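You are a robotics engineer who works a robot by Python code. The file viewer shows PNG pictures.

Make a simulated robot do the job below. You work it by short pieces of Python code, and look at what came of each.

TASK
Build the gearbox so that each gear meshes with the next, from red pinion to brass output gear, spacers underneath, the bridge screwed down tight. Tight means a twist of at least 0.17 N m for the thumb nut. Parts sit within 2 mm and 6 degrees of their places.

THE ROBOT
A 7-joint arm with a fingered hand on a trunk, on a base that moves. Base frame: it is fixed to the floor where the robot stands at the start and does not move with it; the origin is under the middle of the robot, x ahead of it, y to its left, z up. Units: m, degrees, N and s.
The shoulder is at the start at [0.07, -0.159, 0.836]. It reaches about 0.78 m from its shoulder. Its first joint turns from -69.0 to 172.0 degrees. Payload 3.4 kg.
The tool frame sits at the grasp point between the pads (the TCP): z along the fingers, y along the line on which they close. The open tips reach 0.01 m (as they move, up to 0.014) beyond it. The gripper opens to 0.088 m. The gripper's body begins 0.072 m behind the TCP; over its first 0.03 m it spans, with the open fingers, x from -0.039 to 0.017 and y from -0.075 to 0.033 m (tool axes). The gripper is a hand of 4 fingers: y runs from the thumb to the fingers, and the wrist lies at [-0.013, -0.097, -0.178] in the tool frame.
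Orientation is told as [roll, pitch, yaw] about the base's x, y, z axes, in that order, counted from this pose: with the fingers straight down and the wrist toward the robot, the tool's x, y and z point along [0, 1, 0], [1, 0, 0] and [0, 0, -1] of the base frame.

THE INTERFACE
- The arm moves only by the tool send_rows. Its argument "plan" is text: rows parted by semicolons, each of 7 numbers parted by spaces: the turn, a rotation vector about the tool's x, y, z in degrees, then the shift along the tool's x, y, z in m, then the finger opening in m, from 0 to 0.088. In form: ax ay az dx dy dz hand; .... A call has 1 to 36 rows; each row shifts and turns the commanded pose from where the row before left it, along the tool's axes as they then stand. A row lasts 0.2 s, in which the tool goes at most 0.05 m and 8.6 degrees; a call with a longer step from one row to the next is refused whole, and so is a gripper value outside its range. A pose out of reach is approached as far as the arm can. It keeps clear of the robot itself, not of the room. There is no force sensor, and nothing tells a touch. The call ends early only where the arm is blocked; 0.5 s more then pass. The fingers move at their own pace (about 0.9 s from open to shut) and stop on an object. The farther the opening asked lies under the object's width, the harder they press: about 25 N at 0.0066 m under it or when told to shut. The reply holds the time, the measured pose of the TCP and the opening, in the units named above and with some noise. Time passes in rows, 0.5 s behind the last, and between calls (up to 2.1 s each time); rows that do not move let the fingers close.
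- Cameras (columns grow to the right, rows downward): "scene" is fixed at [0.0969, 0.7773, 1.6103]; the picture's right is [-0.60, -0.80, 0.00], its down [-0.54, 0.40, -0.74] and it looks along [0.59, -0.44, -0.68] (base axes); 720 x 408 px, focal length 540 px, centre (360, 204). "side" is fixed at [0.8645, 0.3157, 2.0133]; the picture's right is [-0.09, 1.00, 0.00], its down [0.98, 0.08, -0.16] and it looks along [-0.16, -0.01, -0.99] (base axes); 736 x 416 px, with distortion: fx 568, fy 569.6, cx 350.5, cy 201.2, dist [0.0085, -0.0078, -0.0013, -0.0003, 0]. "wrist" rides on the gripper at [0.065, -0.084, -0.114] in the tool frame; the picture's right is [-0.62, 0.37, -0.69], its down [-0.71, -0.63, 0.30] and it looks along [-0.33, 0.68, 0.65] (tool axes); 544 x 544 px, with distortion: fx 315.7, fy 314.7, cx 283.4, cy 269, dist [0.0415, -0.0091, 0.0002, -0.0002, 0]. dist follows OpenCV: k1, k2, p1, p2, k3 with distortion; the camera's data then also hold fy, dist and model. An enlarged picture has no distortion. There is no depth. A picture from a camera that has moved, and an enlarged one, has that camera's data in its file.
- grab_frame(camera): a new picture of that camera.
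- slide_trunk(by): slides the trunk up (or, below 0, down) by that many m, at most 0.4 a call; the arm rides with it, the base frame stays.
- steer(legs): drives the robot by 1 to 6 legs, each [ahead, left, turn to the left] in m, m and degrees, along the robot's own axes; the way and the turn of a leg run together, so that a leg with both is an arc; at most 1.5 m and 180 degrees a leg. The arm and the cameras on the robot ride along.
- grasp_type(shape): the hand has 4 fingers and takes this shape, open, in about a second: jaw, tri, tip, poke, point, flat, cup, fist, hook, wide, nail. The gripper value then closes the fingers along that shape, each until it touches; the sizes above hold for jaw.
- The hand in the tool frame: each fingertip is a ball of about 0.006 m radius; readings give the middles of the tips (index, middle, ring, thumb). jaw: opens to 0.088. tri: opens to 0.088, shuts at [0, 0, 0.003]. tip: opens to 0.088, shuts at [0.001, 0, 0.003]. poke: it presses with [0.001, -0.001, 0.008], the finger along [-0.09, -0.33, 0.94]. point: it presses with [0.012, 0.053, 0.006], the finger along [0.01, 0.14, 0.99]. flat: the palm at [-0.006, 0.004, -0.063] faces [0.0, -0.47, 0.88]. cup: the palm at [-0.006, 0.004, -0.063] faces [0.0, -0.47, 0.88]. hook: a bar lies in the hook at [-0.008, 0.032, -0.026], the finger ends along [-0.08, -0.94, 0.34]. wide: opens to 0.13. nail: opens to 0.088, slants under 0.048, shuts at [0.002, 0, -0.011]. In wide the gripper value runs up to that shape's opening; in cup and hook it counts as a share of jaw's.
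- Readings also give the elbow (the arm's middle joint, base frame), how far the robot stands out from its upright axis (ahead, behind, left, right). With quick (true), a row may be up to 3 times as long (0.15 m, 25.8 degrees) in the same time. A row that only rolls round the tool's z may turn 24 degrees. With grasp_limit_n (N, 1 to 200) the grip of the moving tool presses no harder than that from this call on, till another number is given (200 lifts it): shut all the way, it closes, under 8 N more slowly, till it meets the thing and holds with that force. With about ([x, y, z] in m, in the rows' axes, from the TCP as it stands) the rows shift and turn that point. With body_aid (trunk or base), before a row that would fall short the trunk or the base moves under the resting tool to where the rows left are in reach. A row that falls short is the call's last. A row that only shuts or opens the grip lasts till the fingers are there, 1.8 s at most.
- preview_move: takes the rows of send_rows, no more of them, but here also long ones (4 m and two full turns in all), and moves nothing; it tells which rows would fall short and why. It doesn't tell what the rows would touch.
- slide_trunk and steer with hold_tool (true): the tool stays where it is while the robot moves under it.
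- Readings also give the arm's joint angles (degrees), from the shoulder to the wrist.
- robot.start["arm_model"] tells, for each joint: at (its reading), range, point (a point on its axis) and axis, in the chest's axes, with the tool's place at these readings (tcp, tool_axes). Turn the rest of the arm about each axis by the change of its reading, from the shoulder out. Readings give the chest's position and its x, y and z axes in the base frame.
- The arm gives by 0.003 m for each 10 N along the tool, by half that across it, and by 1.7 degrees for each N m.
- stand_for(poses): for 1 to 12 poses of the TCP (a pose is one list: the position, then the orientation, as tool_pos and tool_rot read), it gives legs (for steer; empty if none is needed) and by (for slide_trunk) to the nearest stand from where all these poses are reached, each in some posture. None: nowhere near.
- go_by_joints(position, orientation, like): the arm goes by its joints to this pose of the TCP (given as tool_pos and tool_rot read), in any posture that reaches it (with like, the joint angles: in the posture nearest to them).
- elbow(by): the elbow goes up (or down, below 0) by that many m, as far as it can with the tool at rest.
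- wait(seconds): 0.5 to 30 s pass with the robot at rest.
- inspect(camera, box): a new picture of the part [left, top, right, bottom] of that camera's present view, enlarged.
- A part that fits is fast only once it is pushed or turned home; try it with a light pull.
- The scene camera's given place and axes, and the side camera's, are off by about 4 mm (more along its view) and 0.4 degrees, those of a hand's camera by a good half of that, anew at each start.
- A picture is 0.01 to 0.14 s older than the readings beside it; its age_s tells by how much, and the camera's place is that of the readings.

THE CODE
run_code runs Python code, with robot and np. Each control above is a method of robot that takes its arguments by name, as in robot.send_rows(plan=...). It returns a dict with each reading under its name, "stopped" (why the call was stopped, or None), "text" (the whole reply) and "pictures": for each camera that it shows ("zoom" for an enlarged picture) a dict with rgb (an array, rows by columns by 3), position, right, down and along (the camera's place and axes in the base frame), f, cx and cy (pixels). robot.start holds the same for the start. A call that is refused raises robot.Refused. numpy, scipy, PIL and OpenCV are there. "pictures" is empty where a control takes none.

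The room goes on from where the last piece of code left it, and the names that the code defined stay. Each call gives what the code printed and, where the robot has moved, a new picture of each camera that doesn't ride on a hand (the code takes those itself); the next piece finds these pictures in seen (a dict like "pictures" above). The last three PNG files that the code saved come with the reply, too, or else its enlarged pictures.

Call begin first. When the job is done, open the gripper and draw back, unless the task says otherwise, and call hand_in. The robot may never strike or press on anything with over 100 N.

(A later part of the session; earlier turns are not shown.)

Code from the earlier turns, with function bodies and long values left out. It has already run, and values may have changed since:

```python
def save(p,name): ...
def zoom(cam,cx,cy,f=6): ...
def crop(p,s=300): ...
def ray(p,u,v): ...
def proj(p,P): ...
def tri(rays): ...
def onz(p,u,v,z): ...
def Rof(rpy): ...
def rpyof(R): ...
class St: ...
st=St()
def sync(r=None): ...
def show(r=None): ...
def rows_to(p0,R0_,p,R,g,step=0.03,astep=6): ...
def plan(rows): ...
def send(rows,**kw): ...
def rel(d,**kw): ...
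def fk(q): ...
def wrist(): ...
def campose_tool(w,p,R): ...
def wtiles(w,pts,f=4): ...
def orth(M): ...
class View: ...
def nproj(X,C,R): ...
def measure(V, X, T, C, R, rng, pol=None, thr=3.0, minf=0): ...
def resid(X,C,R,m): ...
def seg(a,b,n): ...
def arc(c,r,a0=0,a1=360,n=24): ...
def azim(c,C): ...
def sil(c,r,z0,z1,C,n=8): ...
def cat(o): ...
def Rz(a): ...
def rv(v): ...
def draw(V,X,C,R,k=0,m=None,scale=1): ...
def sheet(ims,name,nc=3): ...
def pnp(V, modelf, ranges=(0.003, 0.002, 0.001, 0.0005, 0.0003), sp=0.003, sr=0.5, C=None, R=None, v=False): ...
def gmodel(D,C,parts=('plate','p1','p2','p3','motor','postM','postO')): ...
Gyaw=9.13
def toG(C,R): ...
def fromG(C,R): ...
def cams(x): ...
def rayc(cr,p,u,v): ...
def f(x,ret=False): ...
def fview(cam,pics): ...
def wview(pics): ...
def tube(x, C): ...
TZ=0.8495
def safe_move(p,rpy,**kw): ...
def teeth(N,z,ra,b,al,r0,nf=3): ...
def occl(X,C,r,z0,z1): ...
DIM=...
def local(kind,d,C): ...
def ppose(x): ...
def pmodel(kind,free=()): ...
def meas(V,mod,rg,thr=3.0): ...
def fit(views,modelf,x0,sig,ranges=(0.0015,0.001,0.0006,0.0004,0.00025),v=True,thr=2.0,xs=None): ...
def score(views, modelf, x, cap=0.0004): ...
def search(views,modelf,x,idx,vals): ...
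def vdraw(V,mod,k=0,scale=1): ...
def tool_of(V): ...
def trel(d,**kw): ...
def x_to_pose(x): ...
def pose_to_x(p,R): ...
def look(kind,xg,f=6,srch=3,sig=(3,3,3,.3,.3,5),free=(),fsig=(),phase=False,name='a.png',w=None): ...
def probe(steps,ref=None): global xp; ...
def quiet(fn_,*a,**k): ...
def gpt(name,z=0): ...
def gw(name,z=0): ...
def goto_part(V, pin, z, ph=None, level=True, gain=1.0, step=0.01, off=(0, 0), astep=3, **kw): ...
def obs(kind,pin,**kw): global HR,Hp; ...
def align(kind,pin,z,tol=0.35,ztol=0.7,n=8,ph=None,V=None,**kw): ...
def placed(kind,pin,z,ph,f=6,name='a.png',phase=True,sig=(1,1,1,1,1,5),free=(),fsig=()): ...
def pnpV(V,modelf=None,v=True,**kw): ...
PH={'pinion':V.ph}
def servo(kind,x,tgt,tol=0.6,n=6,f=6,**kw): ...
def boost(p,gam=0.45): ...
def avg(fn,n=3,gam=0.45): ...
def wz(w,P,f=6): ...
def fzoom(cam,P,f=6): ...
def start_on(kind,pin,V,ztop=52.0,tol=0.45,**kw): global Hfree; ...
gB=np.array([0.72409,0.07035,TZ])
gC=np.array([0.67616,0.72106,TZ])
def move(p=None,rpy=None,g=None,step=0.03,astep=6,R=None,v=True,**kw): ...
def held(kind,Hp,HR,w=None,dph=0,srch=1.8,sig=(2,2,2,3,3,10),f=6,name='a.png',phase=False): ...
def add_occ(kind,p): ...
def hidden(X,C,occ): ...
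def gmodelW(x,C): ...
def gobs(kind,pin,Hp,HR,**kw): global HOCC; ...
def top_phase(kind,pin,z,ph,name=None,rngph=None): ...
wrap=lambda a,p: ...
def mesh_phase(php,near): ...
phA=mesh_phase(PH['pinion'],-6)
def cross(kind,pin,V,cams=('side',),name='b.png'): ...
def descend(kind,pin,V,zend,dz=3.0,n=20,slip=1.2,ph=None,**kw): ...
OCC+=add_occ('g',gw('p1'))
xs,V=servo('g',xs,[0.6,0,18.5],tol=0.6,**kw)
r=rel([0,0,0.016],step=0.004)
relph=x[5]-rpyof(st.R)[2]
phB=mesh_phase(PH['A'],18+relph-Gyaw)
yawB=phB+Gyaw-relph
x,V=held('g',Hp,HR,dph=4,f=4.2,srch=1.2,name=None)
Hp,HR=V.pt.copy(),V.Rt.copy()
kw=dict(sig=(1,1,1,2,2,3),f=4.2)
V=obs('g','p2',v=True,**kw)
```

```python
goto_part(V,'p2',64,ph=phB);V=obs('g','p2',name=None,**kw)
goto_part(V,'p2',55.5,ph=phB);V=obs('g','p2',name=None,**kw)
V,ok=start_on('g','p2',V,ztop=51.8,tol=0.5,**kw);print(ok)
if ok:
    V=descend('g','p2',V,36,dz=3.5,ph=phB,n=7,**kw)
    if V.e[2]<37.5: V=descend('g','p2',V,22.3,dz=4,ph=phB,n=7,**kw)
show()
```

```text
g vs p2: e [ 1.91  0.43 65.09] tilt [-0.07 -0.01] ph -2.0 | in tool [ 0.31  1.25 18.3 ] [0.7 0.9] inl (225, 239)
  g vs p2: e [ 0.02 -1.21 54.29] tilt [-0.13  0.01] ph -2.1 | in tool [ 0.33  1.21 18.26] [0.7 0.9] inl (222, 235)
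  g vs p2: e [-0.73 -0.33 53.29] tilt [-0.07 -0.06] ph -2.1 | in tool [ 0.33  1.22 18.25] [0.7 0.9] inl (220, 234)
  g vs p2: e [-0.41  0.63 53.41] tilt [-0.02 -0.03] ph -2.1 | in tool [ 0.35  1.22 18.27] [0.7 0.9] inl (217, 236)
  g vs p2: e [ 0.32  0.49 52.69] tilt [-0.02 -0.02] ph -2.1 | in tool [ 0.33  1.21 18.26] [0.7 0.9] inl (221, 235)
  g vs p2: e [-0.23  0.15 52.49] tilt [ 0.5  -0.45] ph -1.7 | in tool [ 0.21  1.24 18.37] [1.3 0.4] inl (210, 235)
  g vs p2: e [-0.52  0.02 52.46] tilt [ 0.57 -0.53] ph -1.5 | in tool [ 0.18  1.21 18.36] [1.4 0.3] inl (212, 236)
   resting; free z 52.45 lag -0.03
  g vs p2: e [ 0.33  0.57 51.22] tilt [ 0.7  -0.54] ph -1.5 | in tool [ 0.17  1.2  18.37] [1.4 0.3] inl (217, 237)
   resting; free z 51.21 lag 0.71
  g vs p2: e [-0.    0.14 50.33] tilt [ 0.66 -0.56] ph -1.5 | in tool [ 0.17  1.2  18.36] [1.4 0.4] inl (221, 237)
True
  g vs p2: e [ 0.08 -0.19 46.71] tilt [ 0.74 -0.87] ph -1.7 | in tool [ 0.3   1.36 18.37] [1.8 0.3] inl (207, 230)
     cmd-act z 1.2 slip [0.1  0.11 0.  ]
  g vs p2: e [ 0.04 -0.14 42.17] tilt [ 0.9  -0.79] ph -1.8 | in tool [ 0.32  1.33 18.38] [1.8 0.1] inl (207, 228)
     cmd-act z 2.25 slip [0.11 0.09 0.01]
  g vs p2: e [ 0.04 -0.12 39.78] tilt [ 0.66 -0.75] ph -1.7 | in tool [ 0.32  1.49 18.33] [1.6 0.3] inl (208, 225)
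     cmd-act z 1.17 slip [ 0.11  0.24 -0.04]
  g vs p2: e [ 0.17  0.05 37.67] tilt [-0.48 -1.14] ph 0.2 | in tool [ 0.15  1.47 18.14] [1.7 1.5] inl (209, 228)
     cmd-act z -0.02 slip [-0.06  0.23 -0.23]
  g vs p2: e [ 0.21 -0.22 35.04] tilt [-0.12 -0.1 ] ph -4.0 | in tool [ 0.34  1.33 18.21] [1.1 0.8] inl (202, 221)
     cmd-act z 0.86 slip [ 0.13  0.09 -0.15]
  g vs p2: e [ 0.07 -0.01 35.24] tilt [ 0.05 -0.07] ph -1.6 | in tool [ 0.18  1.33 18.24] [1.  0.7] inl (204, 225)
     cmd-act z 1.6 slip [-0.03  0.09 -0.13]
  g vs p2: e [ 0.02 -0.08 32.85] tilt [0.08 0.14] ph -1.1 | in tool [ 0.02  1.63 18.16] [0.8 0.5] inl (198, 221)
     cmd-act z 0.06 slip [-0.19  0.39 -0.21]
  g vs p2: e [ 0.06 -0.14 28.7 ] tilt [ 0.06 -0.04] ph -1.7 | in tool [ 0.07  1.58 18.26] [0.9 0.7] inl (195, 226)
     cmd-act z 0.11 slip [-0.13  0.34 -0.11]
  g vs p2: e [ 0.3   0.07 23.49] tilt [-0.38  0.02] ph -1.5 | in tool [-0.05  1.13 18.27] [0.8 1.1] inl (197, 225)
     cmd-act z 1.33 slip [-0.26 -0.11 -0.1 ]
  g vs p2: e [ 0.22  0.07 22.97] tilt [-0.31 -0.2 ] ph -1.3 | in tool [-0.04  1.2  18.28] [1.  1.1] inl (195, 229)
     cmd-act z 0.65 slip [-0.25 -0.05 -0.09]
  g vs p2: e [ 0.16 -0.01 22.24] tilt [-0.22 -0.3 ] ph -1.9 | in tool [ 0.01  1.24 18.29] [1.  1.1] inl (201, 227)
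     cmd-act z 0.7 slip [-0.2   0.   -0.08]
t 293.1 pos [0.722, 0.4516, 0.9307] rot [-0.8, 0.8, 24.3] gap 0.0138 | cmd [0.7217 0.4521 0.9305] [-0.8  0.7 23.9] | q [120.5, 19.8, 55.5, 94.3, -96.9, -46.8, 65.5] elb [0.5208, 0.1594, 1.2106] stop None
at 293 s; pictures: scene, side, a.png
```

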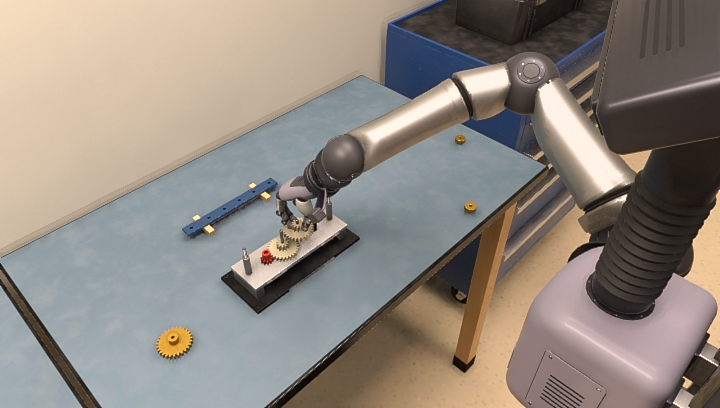

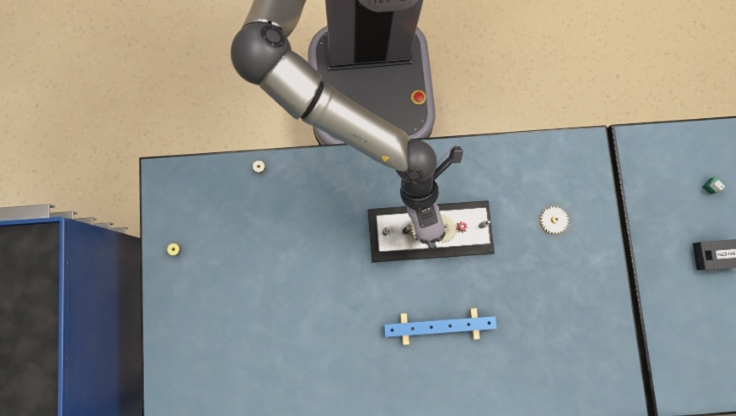

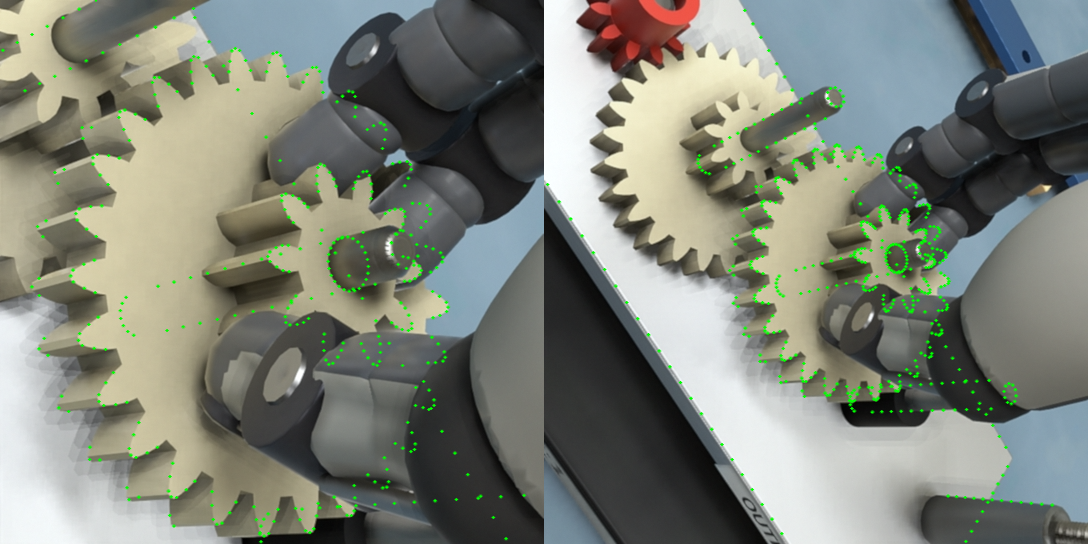

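```python
Hfree=Hp.copy()
V=descend('g','p2',V,10.5,dz=2.5,ph=phB,n=7,**kw);show()
```

```text
g vs p2: e [ 0.18  0.04 20.26] tilt [-0.28 -0.31] ph -2.1 | in tool [ 0.    1.2  18.29] [1.1 1.1] inl (192, 229)
     cmd-act z 0.17 slip [-0.01 -0.05  0.  ]
  g vs p2: e [ 0.09 -0.07 17.47] tilt [-0.11 -0.24] ph -2.2 | in tool [ 0.05  1.34 18.3 ] [1. 1.] inl (203, 229)
     cmd-act z 0.46 slip [0.04 0.09 0.01]
  g vs p2: e [ 0.07 -0.08 15.91] tilt [-0.04 -0.2 ] ph -1.8 | in tool [ 0.04  1.45 18.3 ] [1.  0.9] inl (201, 231)
     cmd-act z -0.49 slip [0.03 0.2  0.01]
  g vs p2: e [ 0.07  0.05 12.93] tilt [-0.1  -0.32] ph -0.9 | in tool [-0.    1.48 18.27] [1. 1.] inl (202, 234)
     cmd-act z 0.02 slip [-0.01  0.24 -0.02]
  g vs p2: e [ 0.12  0.06 10.42] tilt [-0.1  -0.25] ph -1.8 | in tool [-0.1   1.43 18.29] [0.9 1. ] inl (197, 237)
     cmd-act z 0.07 slip [-0.11  0.19  0.  ]
t 296.8 pos [0.7219, 0.4521, 0.9183] rot [-0.6, 0.9, 24.0] gap 0.0138 | cmd [0.7216 0.4523 0.9181] [-0.8  0.7 24. ] | q [118.6, 19.8, 55.7, 94.4, -99.3, -46.7, 67.1] elb [0.5291, 0.1556, 1.2009] stop None
at 297 s; pictures: scene, side, a.png
```

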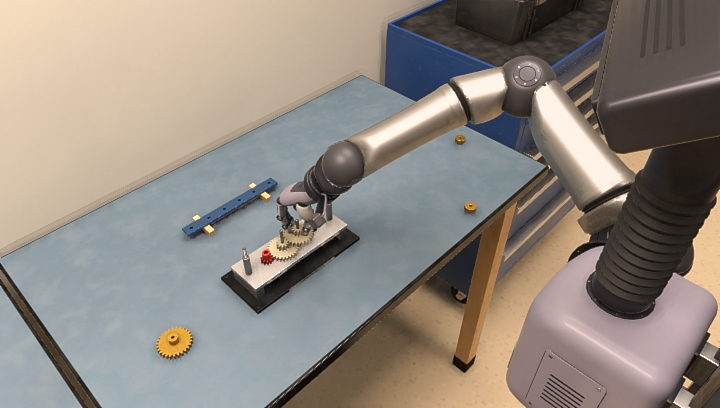

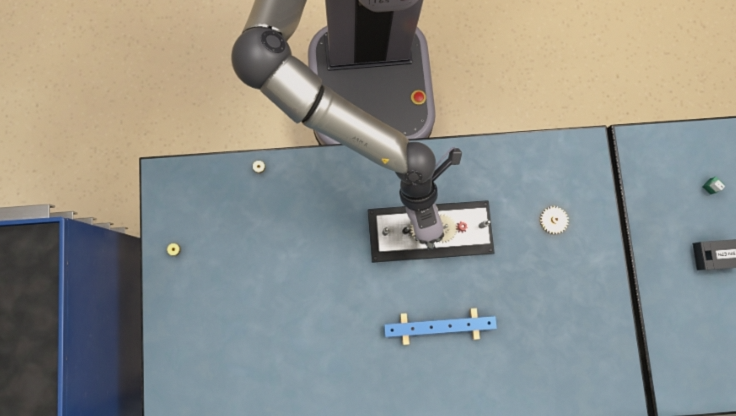

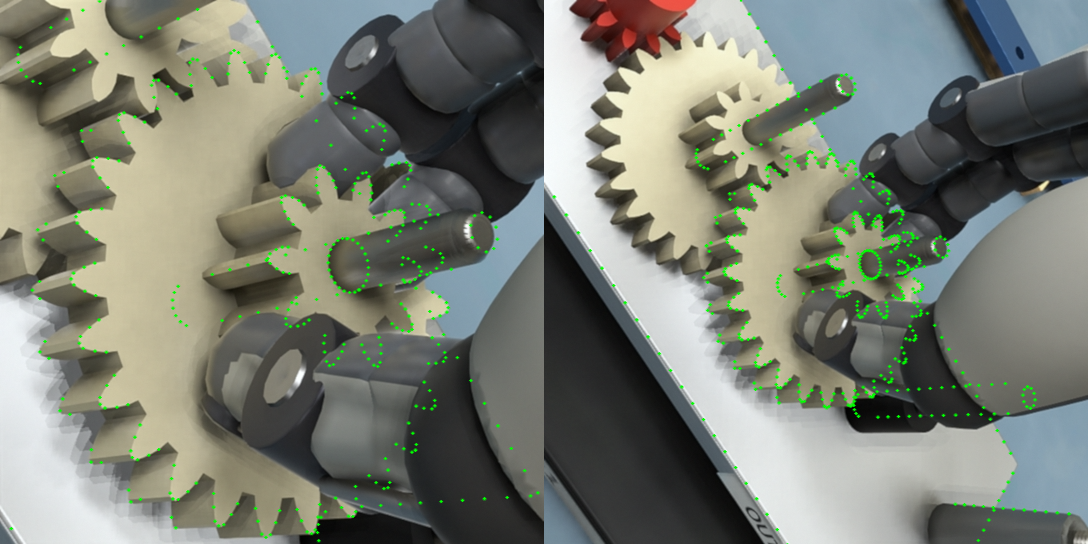

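```python
move(g=0.036,v=False);robot.wait(seconds=0.5)
rel([0,0,0.08],step=0.008)
OCC+=add_occ('g',gw('p2',10.45))
V=placed('g','p2',10.45,-1.8,f=4.2,phase=False,name=None,sig=(1,1,1,1,1,3));PH['B']=V.ph
move([0.69,0.48,1.04],[0,0,25],g=0.032,v=False)
r=robot.steer(legs=[[0,0.133,0],[0.064,0,0]]);sync(r);show();print(r['robot x, y, heading'])
safe_move(gC+[0,0,0.15],[0,0,30],step=0.025,astep=4)
move(gC+[0,0,0.045],step=0.015);robot.wait(seconds=0.5)
PH['B']=top_phase('g','p2',10.45,PH['B'],'b.png',rngph=4)
fr=('h','t','r','rb')
xs,V=look('brass',np.r_[gC*1000,0,0,10.05],f=4.2,srch=4.2,sig=(3,3,1,.2,.2,1),free=fr,fsig=(.5,.3,.2,.2))
```

```text
t 302.6 pos [0.7214, 0.4508, 0.9969] rot [-0.6, 0.9, 24.0] gap 0.0368 | cmd [0.7216 0.4523 0.9981] [-0.8  0.7 24. ] | q [125.4, 21.4, 60.6, 91.9, -87.9, -53.3, 57.2] elb [0.5067, 0.1485, 1.2324] stop None
  placed g on p2: e [ 0.19 -0.17 10.02] tilt [0.02 0.03] ph -1.2 (238, 255) n 297
t 306.2 pos [0.7284, 0.6212, 1.04] rot [-0.1, 0.2, 25.1] gap 0.0314 | cmd [0.7284 0.6212 1.04  ] [-0.1  0.2 25.1] | q [129.5, 18.8, 65.4, 92.8, -84.4, -57.9, 59.0] elb [0.5388, 0.2993, 1.2516] stop None
[0.2129, 0.4702, 9.9]
t 307.7 pos [0.676, 0.7206, 1.0005] rot [0.1, 0.0, 30.2] gap 0.0314 | cmd [0.6762 0.7211 0.9995] [ 0.  0. 30.] | q [126.3, 2.4, 66.5, 88.1, -86.8, -54.6, 68.2] elb [0.5363, 0.3809, 1.2426] stop None
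t 309.6 pos [0.6778, 0.7229, 0.895] rot [0.2, 0.0, 30.2] gap 0.0314 | cmd [0.6762 0.7211 0.8945] [ 0.  0. 30.] | q [118.1, -2.1, 57.5, 90.3, -100.7, -46.0, 82.0] elb [0.553, 0.4046, 1.2026] stop None
  top g on p2: e [-0.03 -0.13 11.26] tilt [0.02 0.17] ph -1.17
fit [676.5  720.82 851.17   0.04   0.04  10.12  19.43   7.92   8.     3.09] sd [0.06 0.01 0.11 0.05 0.06 0.02 0.06 0.05 0.01 0.02] n 293 inl 292
in tool mm [ 0.76 -2.07 44.8 ] axis [-0.13 -0.07]
at 310 s; pictures: scene, side, b.png, a.png
```

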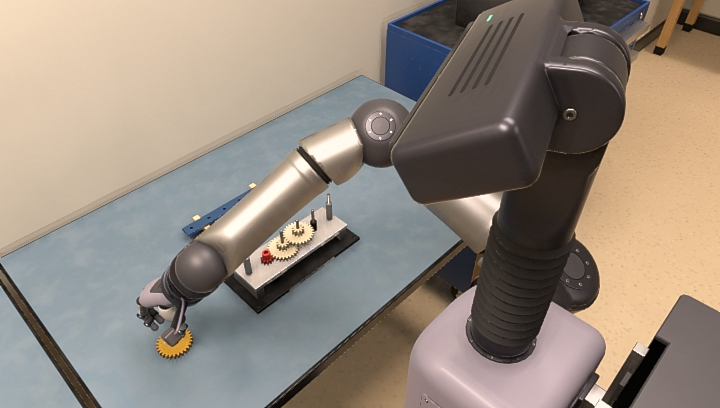

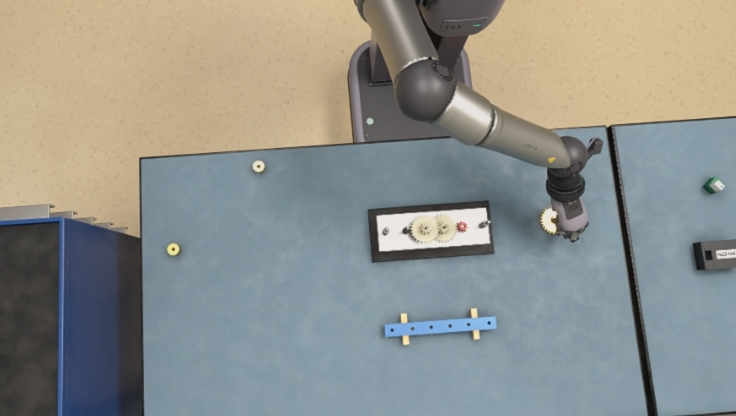

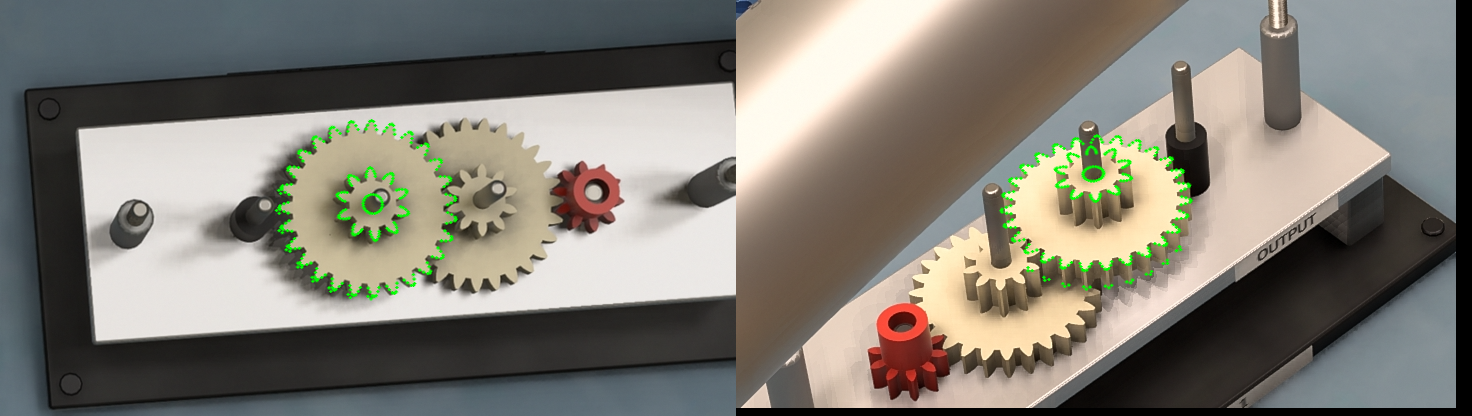

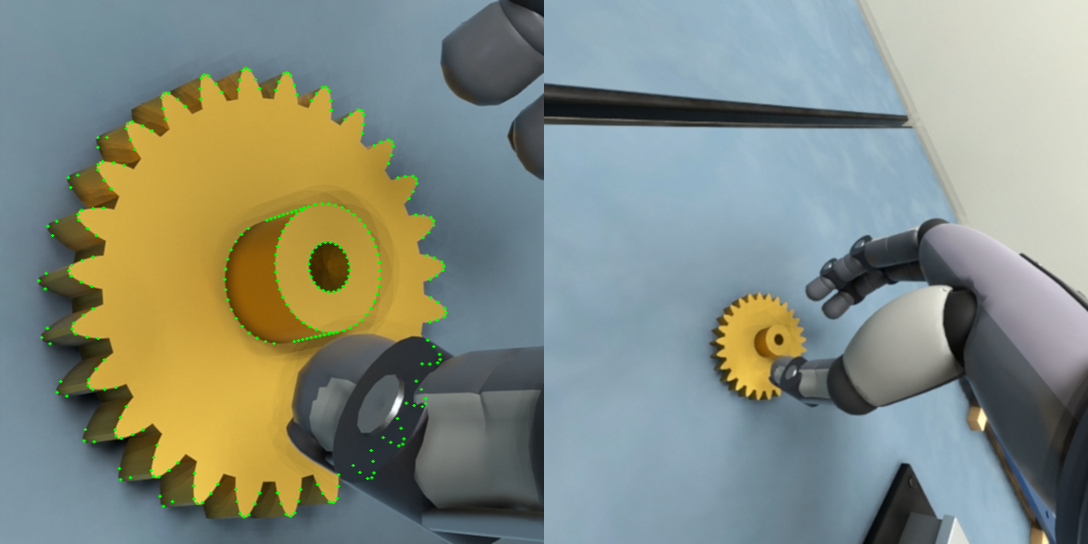

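```python
DIM['brass'].update(h=19.45,t=7.95)
kw=dict(sig=(3,3,1,.2,.2,1),srch=3.6,f=4.2)
xs,V=servo('brass',xs,[0.6,0,30],tol=1.0,**kw)
xs,V=servo('brass',xs,[0.6,0,18.0],tol=0.6,**kw)
Hp,HR=V.pt.copy(),V.Rt.copy()
r=move(g=0.0,grasp_limit_n=14);r=robot.wait(seconds=1);print(r['finger_gap'],r['fingertips'])
x,V=held('brass',Hp,HR,dph=6,f=4.2,name=None);Hp,HR=V.pt.copy(),V.Rt.copy()
r=rel([0,0,0.012],step=0.003);print(r['fingertips'])
x,V=held('brass',Hp,HR,dph=3,f=4.2,srch=1.2,name=None);Hp,HR=V.pt.copy(),V.Rt.copy()
robot.wait(seconds=2)
x,V=held('brass',Hp,HR,dph=3,f=4.2,srch=1.2);Hp,HR=V.pt.copy(),V.Rt.copy()
```

```text
servo err [ 0.15 -2.07 14.84] x [676.51 720.81 851.13   0.04   0.05  10.11] read z 0.895
  servo err [ 0.41 -0.25 -0.71] x [676.91 720.67 849.77  -0.02   0.05  10.03] read z 0.8791
  servo err [ 0.41 -0.24 11.28] x [676.91 720.67 849.78  -0.01   0.05  10.03] read z 0.8791
  servo err [ 0.74 -0.4   1.03] x [676.5  721.72 849.3   -0.12   0.04  10.11] read z 0.8689
  servo err [0.68 0.17 0.63] x [676.45 721.46 849.6   -0.07   0.19  10.09] read z 0.8681
  servo err [-0.3   0.53  0.23] x [677.84 721.86 849.18   0.09   0.02  10.1 ] read z 0.8684
t 315.8 pos [0.6753, 0.7206, 0.8693] rot [0.2, -0.1, 30.3] gap 0.0057 | cmd [0.6731 0.7213 0.8671] [ 0.  0. 30.] | q [115.4, -3.0, 55.7, 90.7, -105.5, -45.0, 86.1] elb [0.5596, 0.409, 1.1921] stop None
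0.0059 [[0.0086, 0.0068, 0.0029], [-0.0076, 0.0072, 0.0031], [-0.0212, -0.0048, -0.0548], [0.0002, -0.012, 0.0018]]
fit [674.32 719.1  850.11   0.01   0.1    7.68] sd [0.05 0.02 0.05 0.06 0.06 0.04] n 229 inl 214
in tool mm [ 0.18 -1.06 18.5 ] axis [-0.09 -0.13]
t 318.0 pos [0.6756, 0.7214, 0.8801] rot [0.1, 0.0, 30.2] gap 0.0055 | cmd [0.6731 0.7213 0.8791] [ 0.  0. 30.] | q [116.8, -2.5, 56.5, 91.0, -103.4, -45.5, 84.6] elb [0.5569, 0.4042, 1.201] stop None
[[0.0086, 0.0068, 0.0029], [-0.0076, 0.0072, 0.0031], [-0.0212, -0.0048, -0.0548], [0.0012, -0.0124, 0.0015]]
fit [675.17 720.94 861.81  -0.53   2.36   6.24] sd [0.14 0.04 0.15 0.12 0.12 0.08] n 111 inl 91
in tool mm [ 0.97 -1.65 18.65] axis [ 0.59 -2.39]
fit [675.39 721.39 861.57   0.58   2.37   1.82] sd [0.05 0.02 0.05 0.05 0.06 0.04] n 231 inl 219
in tool mm [ 1.17 -1.3  18.91] axis [ 1.56 -1.84]
at 320 s; pictures: scene, side, a.png
```

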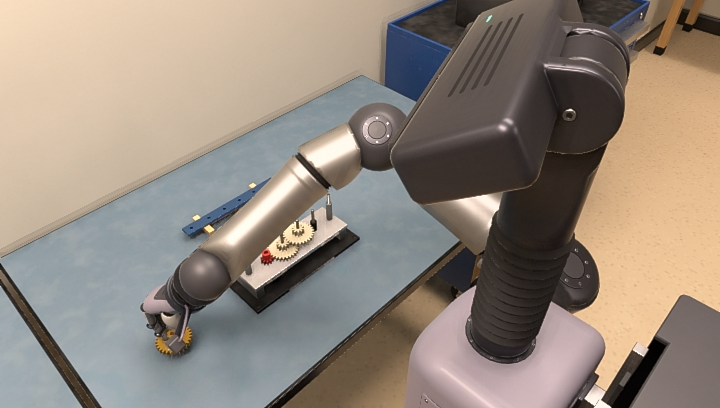

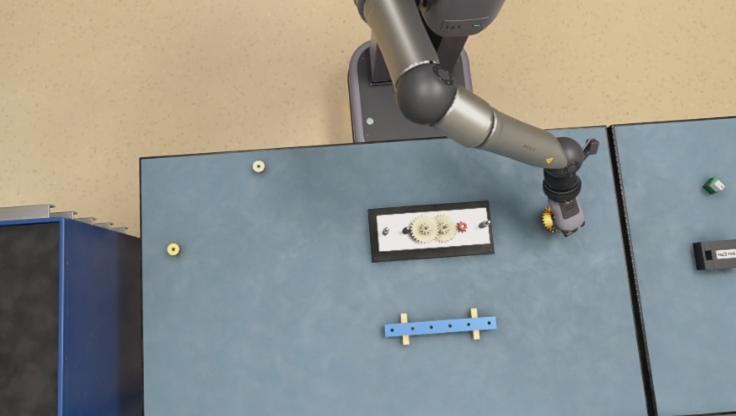

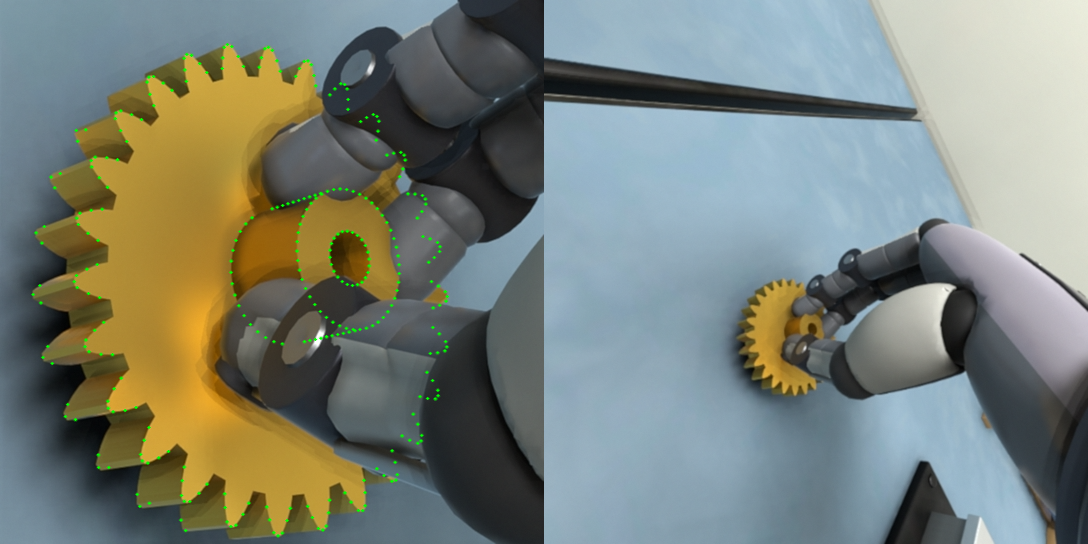

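```python
for i in range(3):
    r=robot.wait(seconds=2);print(r['fingertips'])
    x,V=held('brass',Hp,HR,dph=6,f=4.2,srch=1.2);Hp,HR=V.pt.copy(),V.Rt.copy()
```

```text
[[0.0089, 0.0076, 0.0039], [-0.0065, 0.0067, 0.0029], [-0.0212, -0.0048, -0.0548], [0.0018, -0.0119, 0.0023]]
fit [674.54 722.11 861.45   1.14   3.25   2.51] sd [0.05 0.02 0.05 0.05 0.05 0.04] n 225 inl 215
in tool mm [ 2.23 -1.68 19.03] axis [ 2.5  -2.32]
[[0.0083, 0.0081, 0.0043], [-0.0065, 0.0067, 0.0029], [-0.0212, -0.0048, -0.0548], [0.0018, -0.0119, 0.0023]]
fit [674.37 721.91 861.35   1.72   3.74   0.02] sd [0.05 0.02 0.06 0.05 0.05 0.04] n 222 inl 211
in tool mm [ 2.13 -1.93 19.13] axis [ 3.23 -2.46]
[[0.0066, 0.0073, 0.0043], [-0.0065, 0.0067, 0.0029], [-0.0212, -0.0048, -0.0548], [0.0023, -0.0121, 0.003]]
fit [674.38 722.15 861.39   3.26   4.08  -1.93] sd [0.05 0.02 0.06 0.05 0.06 0.04] n 222 inl 213
in tool mm [ 2.34 -1.81 19.1 ] axis [ 4.73 -1.98]
at 326 s; pictures: scene, side, a.png
```

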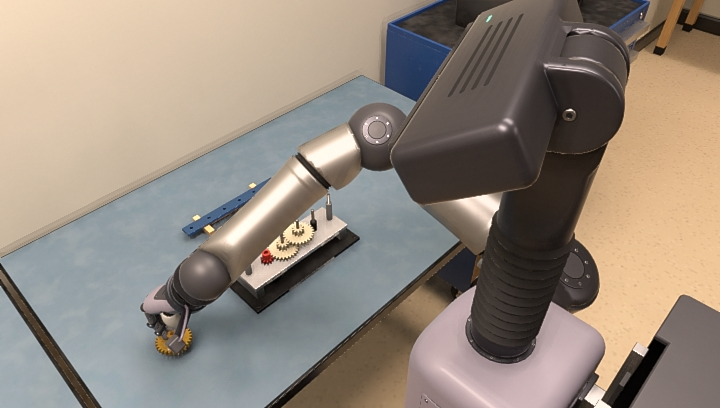

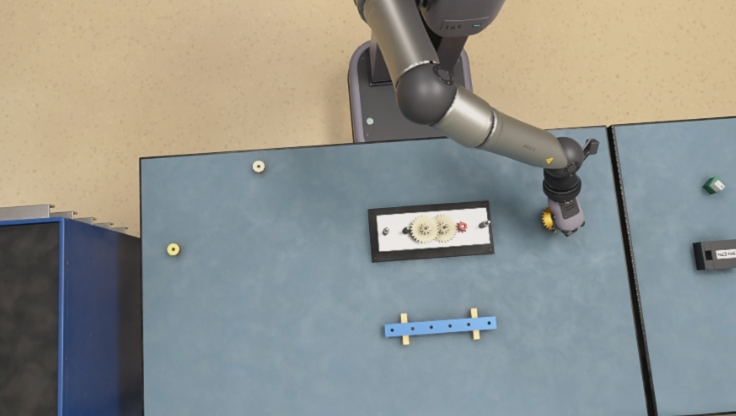

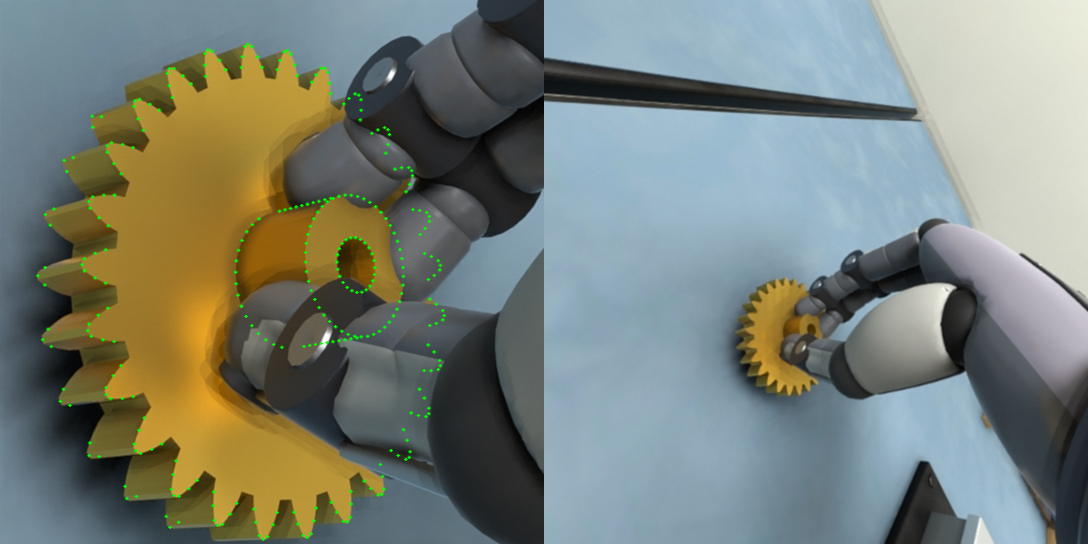

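```python
rel([0,0,-0.0112],step=0.003,v=False);move(g=0.03,v=False);robot.wait(seconds=0.5)
xs,V=look('brass',np.r_[x[:2],TZ*1000,0,0,x[5]],f=4.2,srch=3,phase=True,sig=(3,3,1,.2,.2,3),name=None)
xs,V=servo('brass',xs,[0.4,0,17.3],tol=0.5,**kw)
Hp,HR=V.pt.copy(),V.Rt.copy()
r=move(g=0.0,grasp_limit_n=7.5);r=robot.wait(seconds=1);print(r['finger_gap'],r['fingertips'])
x,V=held('brass',Hp,HR,dph=6,f=4.2,name=None);Hp,HR=V.pt.copy(),V.Rt.copy()
r=rel([0,0,0.008],step=0.002);print(r['fingertips'])
for i in range(4):
    x,V=held('brass',Hp,HR,dph=6,f=4.2,srch=1.2);Hp,HR=V.pt.copy(),V.Rt.copy()
    r=robot.wait(seconds=2);print(r['fingertips'])
```

```text
fit [673.77 720.16 850.07  -0.    -0.02   1.03] sd [0.05 0.01 0.05 0.05 0.05 0.03] n 236 inl 232
in tool mm [ 0.79 -1.94 18.14] axis [-0.13 -0.08]
  servo err [ 0.39 -1.93  0.85] x [673.78 720.16 850.06   0.    -0.03   1.03] read z 0.8685
  servo err [ 0.6  -0.28  1.17] x [672.96 718.81 850.64   0.     0.06   1.14] read z 0.869
  servo err [0.49 0.19 0.61] x [673.75 720.7  849.25   0.06   0.12   1.13] read z 0.8682
  servo err [0.07 0.07 0.92] x [673.59 720.92 850.5   -0.02   0.04   1.07] read z 0.8686
  servo err [-0.04  0.18  0.84] x [673.48 720.79 850.52  -0.02   0.06   1.08] read z 0.8685
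  servo err [-0.72  0.65  0.87] x [672.77 720.89 849.44   0.07   0.04   1.08] read z 0.8675
t 333.8 pos [0.6719, 0.7211, 0.8684] rot [0.3, -0.1, 30.2] gap 0.0135 | cmd [0.6709 0.7215 0.8642] [ 0.  0. 30.] | q [115.9, -3.5, 55.4, 91.1, -105.3, -44.8, 87.0] elb [0.5579, 0.4093, 1.1899] stop None
0.0068 [[0.0067, 0.0069, 0.004], [-0.0069, 0.009, 0.0027], [-0.0206, -0.0056, -0.0508], [-0.0007, -0.012, 0.0034]]
fit [672.76 721.09 849.68  -0.05   0.1    1.09] sd [0.05 0.02 0.05 0.05 0.06 0.03] n 222 inl 215
in tool mm [-0.37 -0.65 18.5 ] axis [-0.18 -0.24]
t 336.0 pos [0.6723, 0.7199, 0.8725] rot [0.2, 0.1, 30.2] gap 0.0069 | cmd [0.6709 0.7215 0.8722] [ 0.  0. 30.] | q [116.4, -3.2, 55.5, 91.5, -104.8, -44.9, 86.6] elb [0.557, 0.4089, 1.194] stop None
[[0.0067, 0.0069, 0.004], [-0.0081, 0.0075, 0.0034], [-0.0206, -0.0038, -0.0555], [0.0007, -0.012, 0.0038]]
fit [672.78 719.28 852.51  -0.22   0.33  -2.56] sd [0.05 0.02 0.05 0.05 0.06 0.04] n 226 inl 220
in tool mm [-0.19 -0.94 18.8 ] axis [-0.17 -0.37]
[[0.0067, 0.0069, 0.004], [-0.0065, 0.009, 0.0033], [-0.0205, -0.0023, -0.0553], [0.0001, -0.0121, 0.0023]]
fit [673.04 719.21 852.84  -0.74   1.43  -0.05] sd [0.05 0.02 0.05 0.05 0.06 0.04] n 228 inl 222
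in tool mm [-0.43 -0.89 18.67] axis [-0.07 -1.59]
[[0.0067, 0.0069, 0.004], [-0.0065, 0.009, 0.0033], [-0.0205, -0.0023, -0.0553], [0.0001, -0.0121, 0.0023]]
fit [672.89 719.36 852.88  -0.39   1.16   0.54] sd [0.05 0.02 0.05 0.05 0.06 0.03] n 232 inl 222
in tool mm [-0.17 -1.03 18.62] axis [ 0.09 -1.19]
[[0.0067, 0.0069, 0.004], [-0.0065, 0.009, 0.0033], [-0.0205, -0.0023, -0.0553], [0.0001, -0.0121, 0.0023]]
fit [672.85 719.39 852.8   -0.4    1.16   0.32] sd [0.05 0.02 0.05 0.05 0.06 0.03] n 231 inl 214
in tool mm [-0.13 -1.05 18.61] axis [ 0.08 -1.19]
[[0.0077, 0.009, 0.0038], [-0.0065, 0.009, 0.0033], [-0.0205, -0.0023, -0.0553], [0.0005, -0.0116, 0.0023]]
at 344 s; pictures: scene, side, a.png
```

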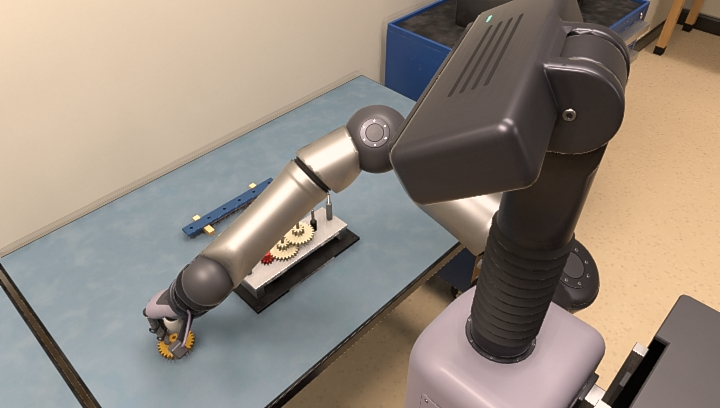

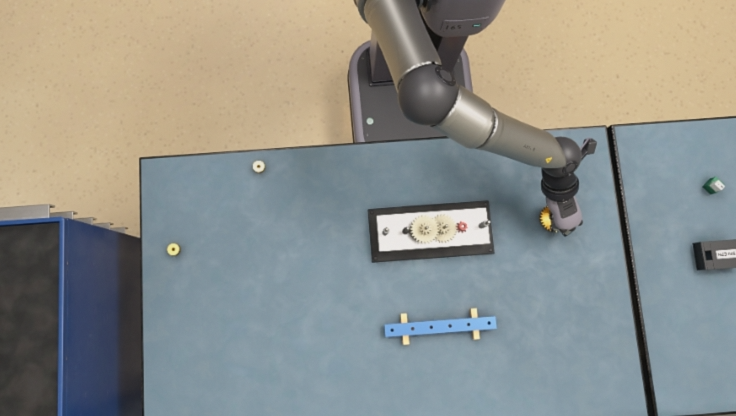

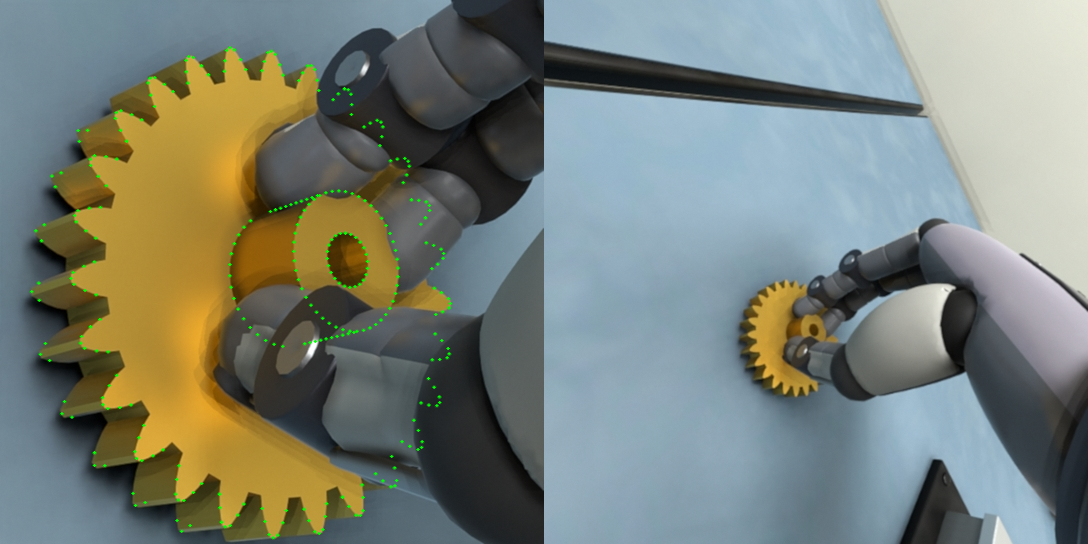

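```python
relph=x[5]-rpyof(st.R)[2]
phC=mesh_phase(PH['B'],28+relph-Gyaw);yawC=phC+Gyaw-relph;print('target',phC,'yaw',yawC)
rel([0,0,0.135],step=0.012,v=False)
x,V=held('brass',Hp,HR,dph=6,f=4.2,srch=1.2,name=None);Hp,HR=V.pt.copy(),V.Rt.copy()
assert Hp[2]<0.020
safe_move(gw('p3',115),[0,0,yawC],step=0.015,astep=4);robot.wait(seconds=0.5)
x,V=held('brass',Hp,HR,dph=6,f=4.2,srch=1.2,name=None);Hp,HR=V.pt.copy(),V.Rt.copy()
kw=dict(sig=(1,1,1,2,2,3),f=4.2)
V=obs('brass','p3',v=True,**kw)
```

```text
target -16.231757983395443 yaw 22.575372792911516
fit [671.64 719.38 988.5   -0.24   1.35  -1.54] sd [0.05 0.02 0.06 0.05 0.06 0.04] n 232 inl 219
in tool mm [-0.12 -1.19 18.82] axis [ 0.31 -1.29]
t 351.7 pos [0.7296, 0.4163, 1.0039] rot [0.3, 0.0, 22.8] gap 0.0074 | cmd [0.7297 0.4156 1.0043] [ 0.   0.  22.6] | q [138.9, 56.8, 51.2, 116.8, -92.0, -55.2, 46.5] elb [0.4751, 0.1269, 1.2032] stop None
fit [729.25 414.04 984.69   0.16   1.13  -7.38] sd [0.05 0.02 0.06 0.05 0.06 0.04] n 229 inl 214
in tool mm [-0.42 -1.29 18.88] axis [ 0.49 -1.1 ]
  pnp [-0.4  -0.39 -0.67] [0.04 0.07 0.07] (201, 213)
fit [728.73 413.84 983.89   0.17   1.16  -7.34] sd [0.05 0.02 0.06 0.06 0.06 0.04] n 227 inl 211
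  brass vs p3: e [-1.23 -1.62 94.59] tilt [ 1.12 -0.35] ph -16.5 | in tool [-0.43 -1.29 18.87] [ 0.4 -1.1] inl (201, 213)
at 352 s; pictures: scene, side, a.png
```

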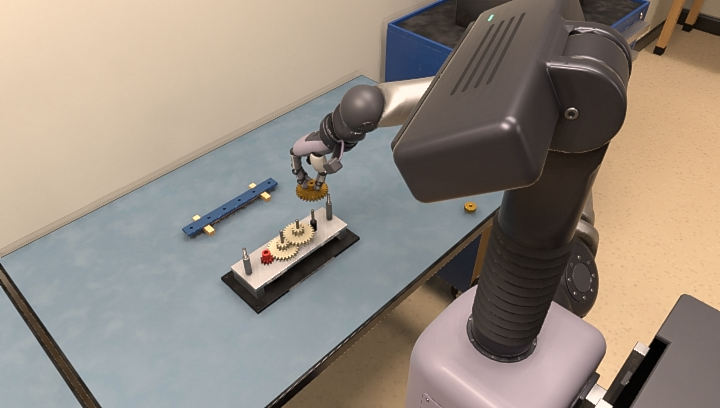

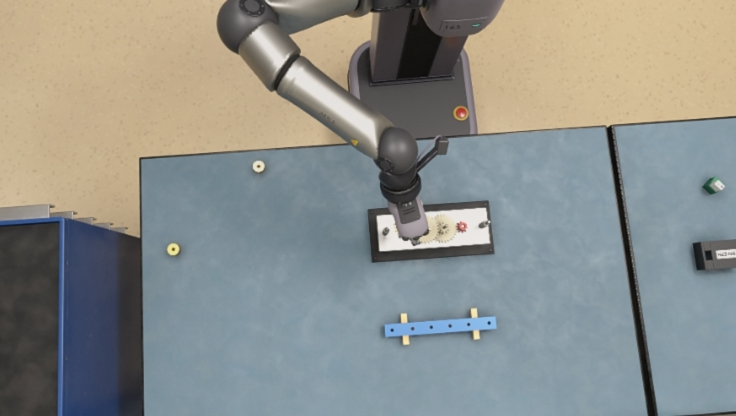

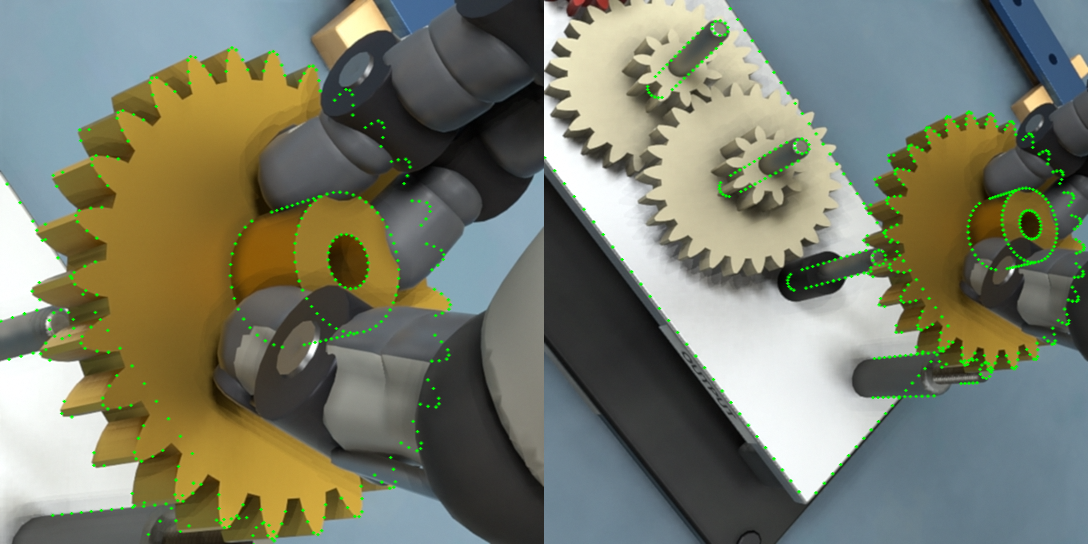

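```python
goto_part(V,'p3',68,ph=phC);V=obs('brass','p3',name=None,**kw)
goto_part(V,'p3',56,ph=phC,step=0.006);V=obs('brass','p3',name=None,**kw)
V,ok=start_on('brass','p3',V,ztop=51.8,tol=0.5,**kw);print(ok)
if ok: V=descend('brass','p3',V,32.8,dz=3.5,ph=phC,n=9,**kw)
show()
```

```text
brass vs p3: e [-0.22  0.93 68.94] tilt [0.03 0.12] ph -16.2 | in tool [-0.42 -1.33 18.85] [ 0.4 -1.1] inl (187, 205)
  brass vs p3: e [ 1.22 -0.98 55.54] tilt [0.13 0.08] ph -16.2 | in tool [-0.42 -1.34 18.87] [ 0.5 -1.2] inl (185, 202)
  brass vs p3: e [ 1.12 -0.49 53.59] tilt [0.15 0.07] ph -16.2 | in tool [-0.42 -1.34 18.87] [ 0.4 -1.2] inl (185, 201)
  brass vs p3: e [ 0.32 -0.11 53.7 ] tilt [0.15 0.07] ph -16.2 | in tool [-0.41 -1.33 18.86] [ 0.5 -1.2] inl (180, 201)
  brass vs p3: e [ 0.06  0.04 50.01] tilt [0.02 0.18] ph -18.2 | in tool [-0.14 -1.34 18.8 ] [ 0.3 -1.1] inl (180, 199)
True
  brass vs p3: e [ 0.37 -0.15 46.2 ] tilt [ 0.36 -0.84] ph -17.5 | in tool [ 0.25 -1.42 18.87] [ 1.3 -1.1] inl (180, 200)
     cmd-act z 0.46 slip [ 0.66 -0.09  0.02]
  brass vs p3: e [ 0.39 -0.12 42.87] tilt [ 0.52 -0.53] ph -16.8 | in tool [ 0.23 -1.57 18.89] [ 0.9 -1.3] inl (175, 200)
     cmd-act z 0.27 slip [ 0.64 -0.23  0.03]
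  brass vs p3: e [-1.39  1.07 40.75] tilt [ 1.04 -1.05] ph -15.1 | in tool [ 1.24 -2.77 17.38] [ 1.8 -1.8] inl (173, 200)
     cmd-act z 0.37 slip [ 1.65 -1.44 -1.48]
resistance
t 359.4 pos [0.7305, 0.4176, 0.9488] rot [-0.5, -1.0, 26.7] gap 0.0076 | cmd [0.727  0.4185 0.9479] [-0.5 -1.1 26.7] | q [134.0, 57.4, 46.5, 119.5, -101.5, -46.9, 48.6] elb [0.4831, 0.1276, 1.1885] stop None
at 359 s; pictures: scene, side, a.png
```

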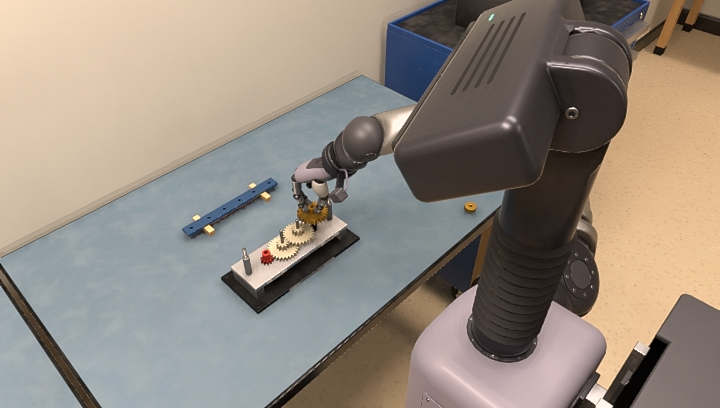

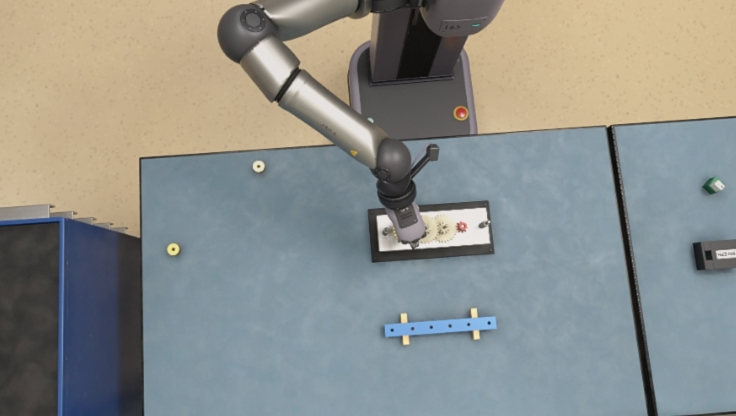

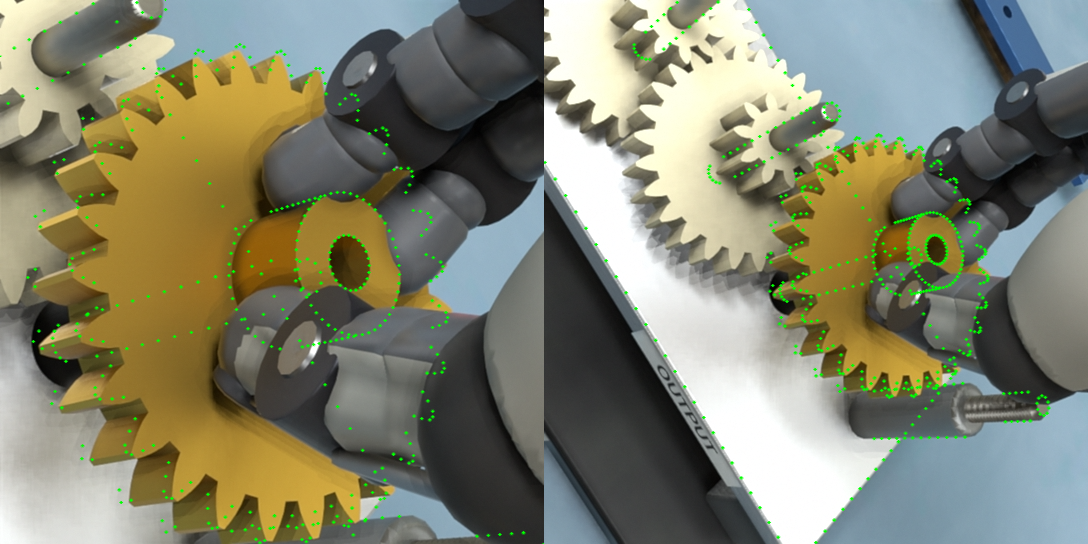

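```python
Hp=Hfree.copy()+[0.0005,0,0]
_obs=obs
def obs(kind,pin,**kw):
    V=_obs(kind,pin,**kw)
    if kind=='brass': V.ph=phC+wrap(V.ph-phC,360/27);print('     phase err',round(V.ph-phC,2))
    return V
kw=dict(sig=(1,1,1,2,2,3),f=4.2,phase=True)
V=obs('brass','p3',**kw);V=obs('brass','p3',**kw)
Hfree=(Hfree+Hp)/2
if np.hypot(*V.e[:2])<0.7: V=descend('brass','p3',V,32.8,dz=3,ph=phC,n=7,**kw)
show()
```

```text
brass vs p3: e [ 0.17  0.03 39.24] tilt [0.39 0.42] ph -13.9 | in tool [-0.2  -1.63 18.91] [ 0.2 -1.6] inl (175, 204)
     phase err 2.32
  brass vs p3: e [ 0.18  0.03 39.22] tilt [0.38 0.42] ph -13.9 | in tool [-0.2  -1.62 18.91] [ 0.2 -1.6] inl (176, 202)
     phase err 2.33
  brass vs p3: e [ 0.06 -0.   36.54] tilt [0.39 0.38] ph -13.9 | in tool [-0.59 -1.45 18.91] [ 0.1 -1.7] inl (170, 195)
     phase err 2.35
     cmd-act z 0.08 slip [-0.28  0.03  0.03]
  brass vs p3: e [ 0.09  0.01 33.8 ] tilt [0.35 0.18] ph -15.6 | in tool [-0.71 -1.4  18.88] [ 0.3 -1.5] inl (163, 189)
     phase err 0.59
     cmd-act z -0.14 slip [-0.41  0.08 -0.  ]
  brass vs p3: e [ 0.11 -0.01 32.63] tilt [0.3 0.1] ph -16.2 | in tool [-0.69 -1.31 18.9 ] [ 0.3 -1.5] inl (158, 184)
     phase err -0.01
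     cmd-act z 0.01 slip [-0.39  0.16  0.01]
t 361.8 pos [0.729, 0.417, 0.9405] rot [-0.3, -1.1, 21.7] gap 0.008 | cmd [0.727  0.418  0.9409] [-0.5 -1.1 21.4] | q [132.8, 56.8, 47.1, 120.7, -106.2, -49.5, 57.3] elb [0.4833, 0.1294, 1.1887] stop None
at 362 s; pictures: scene, side, a.png
```

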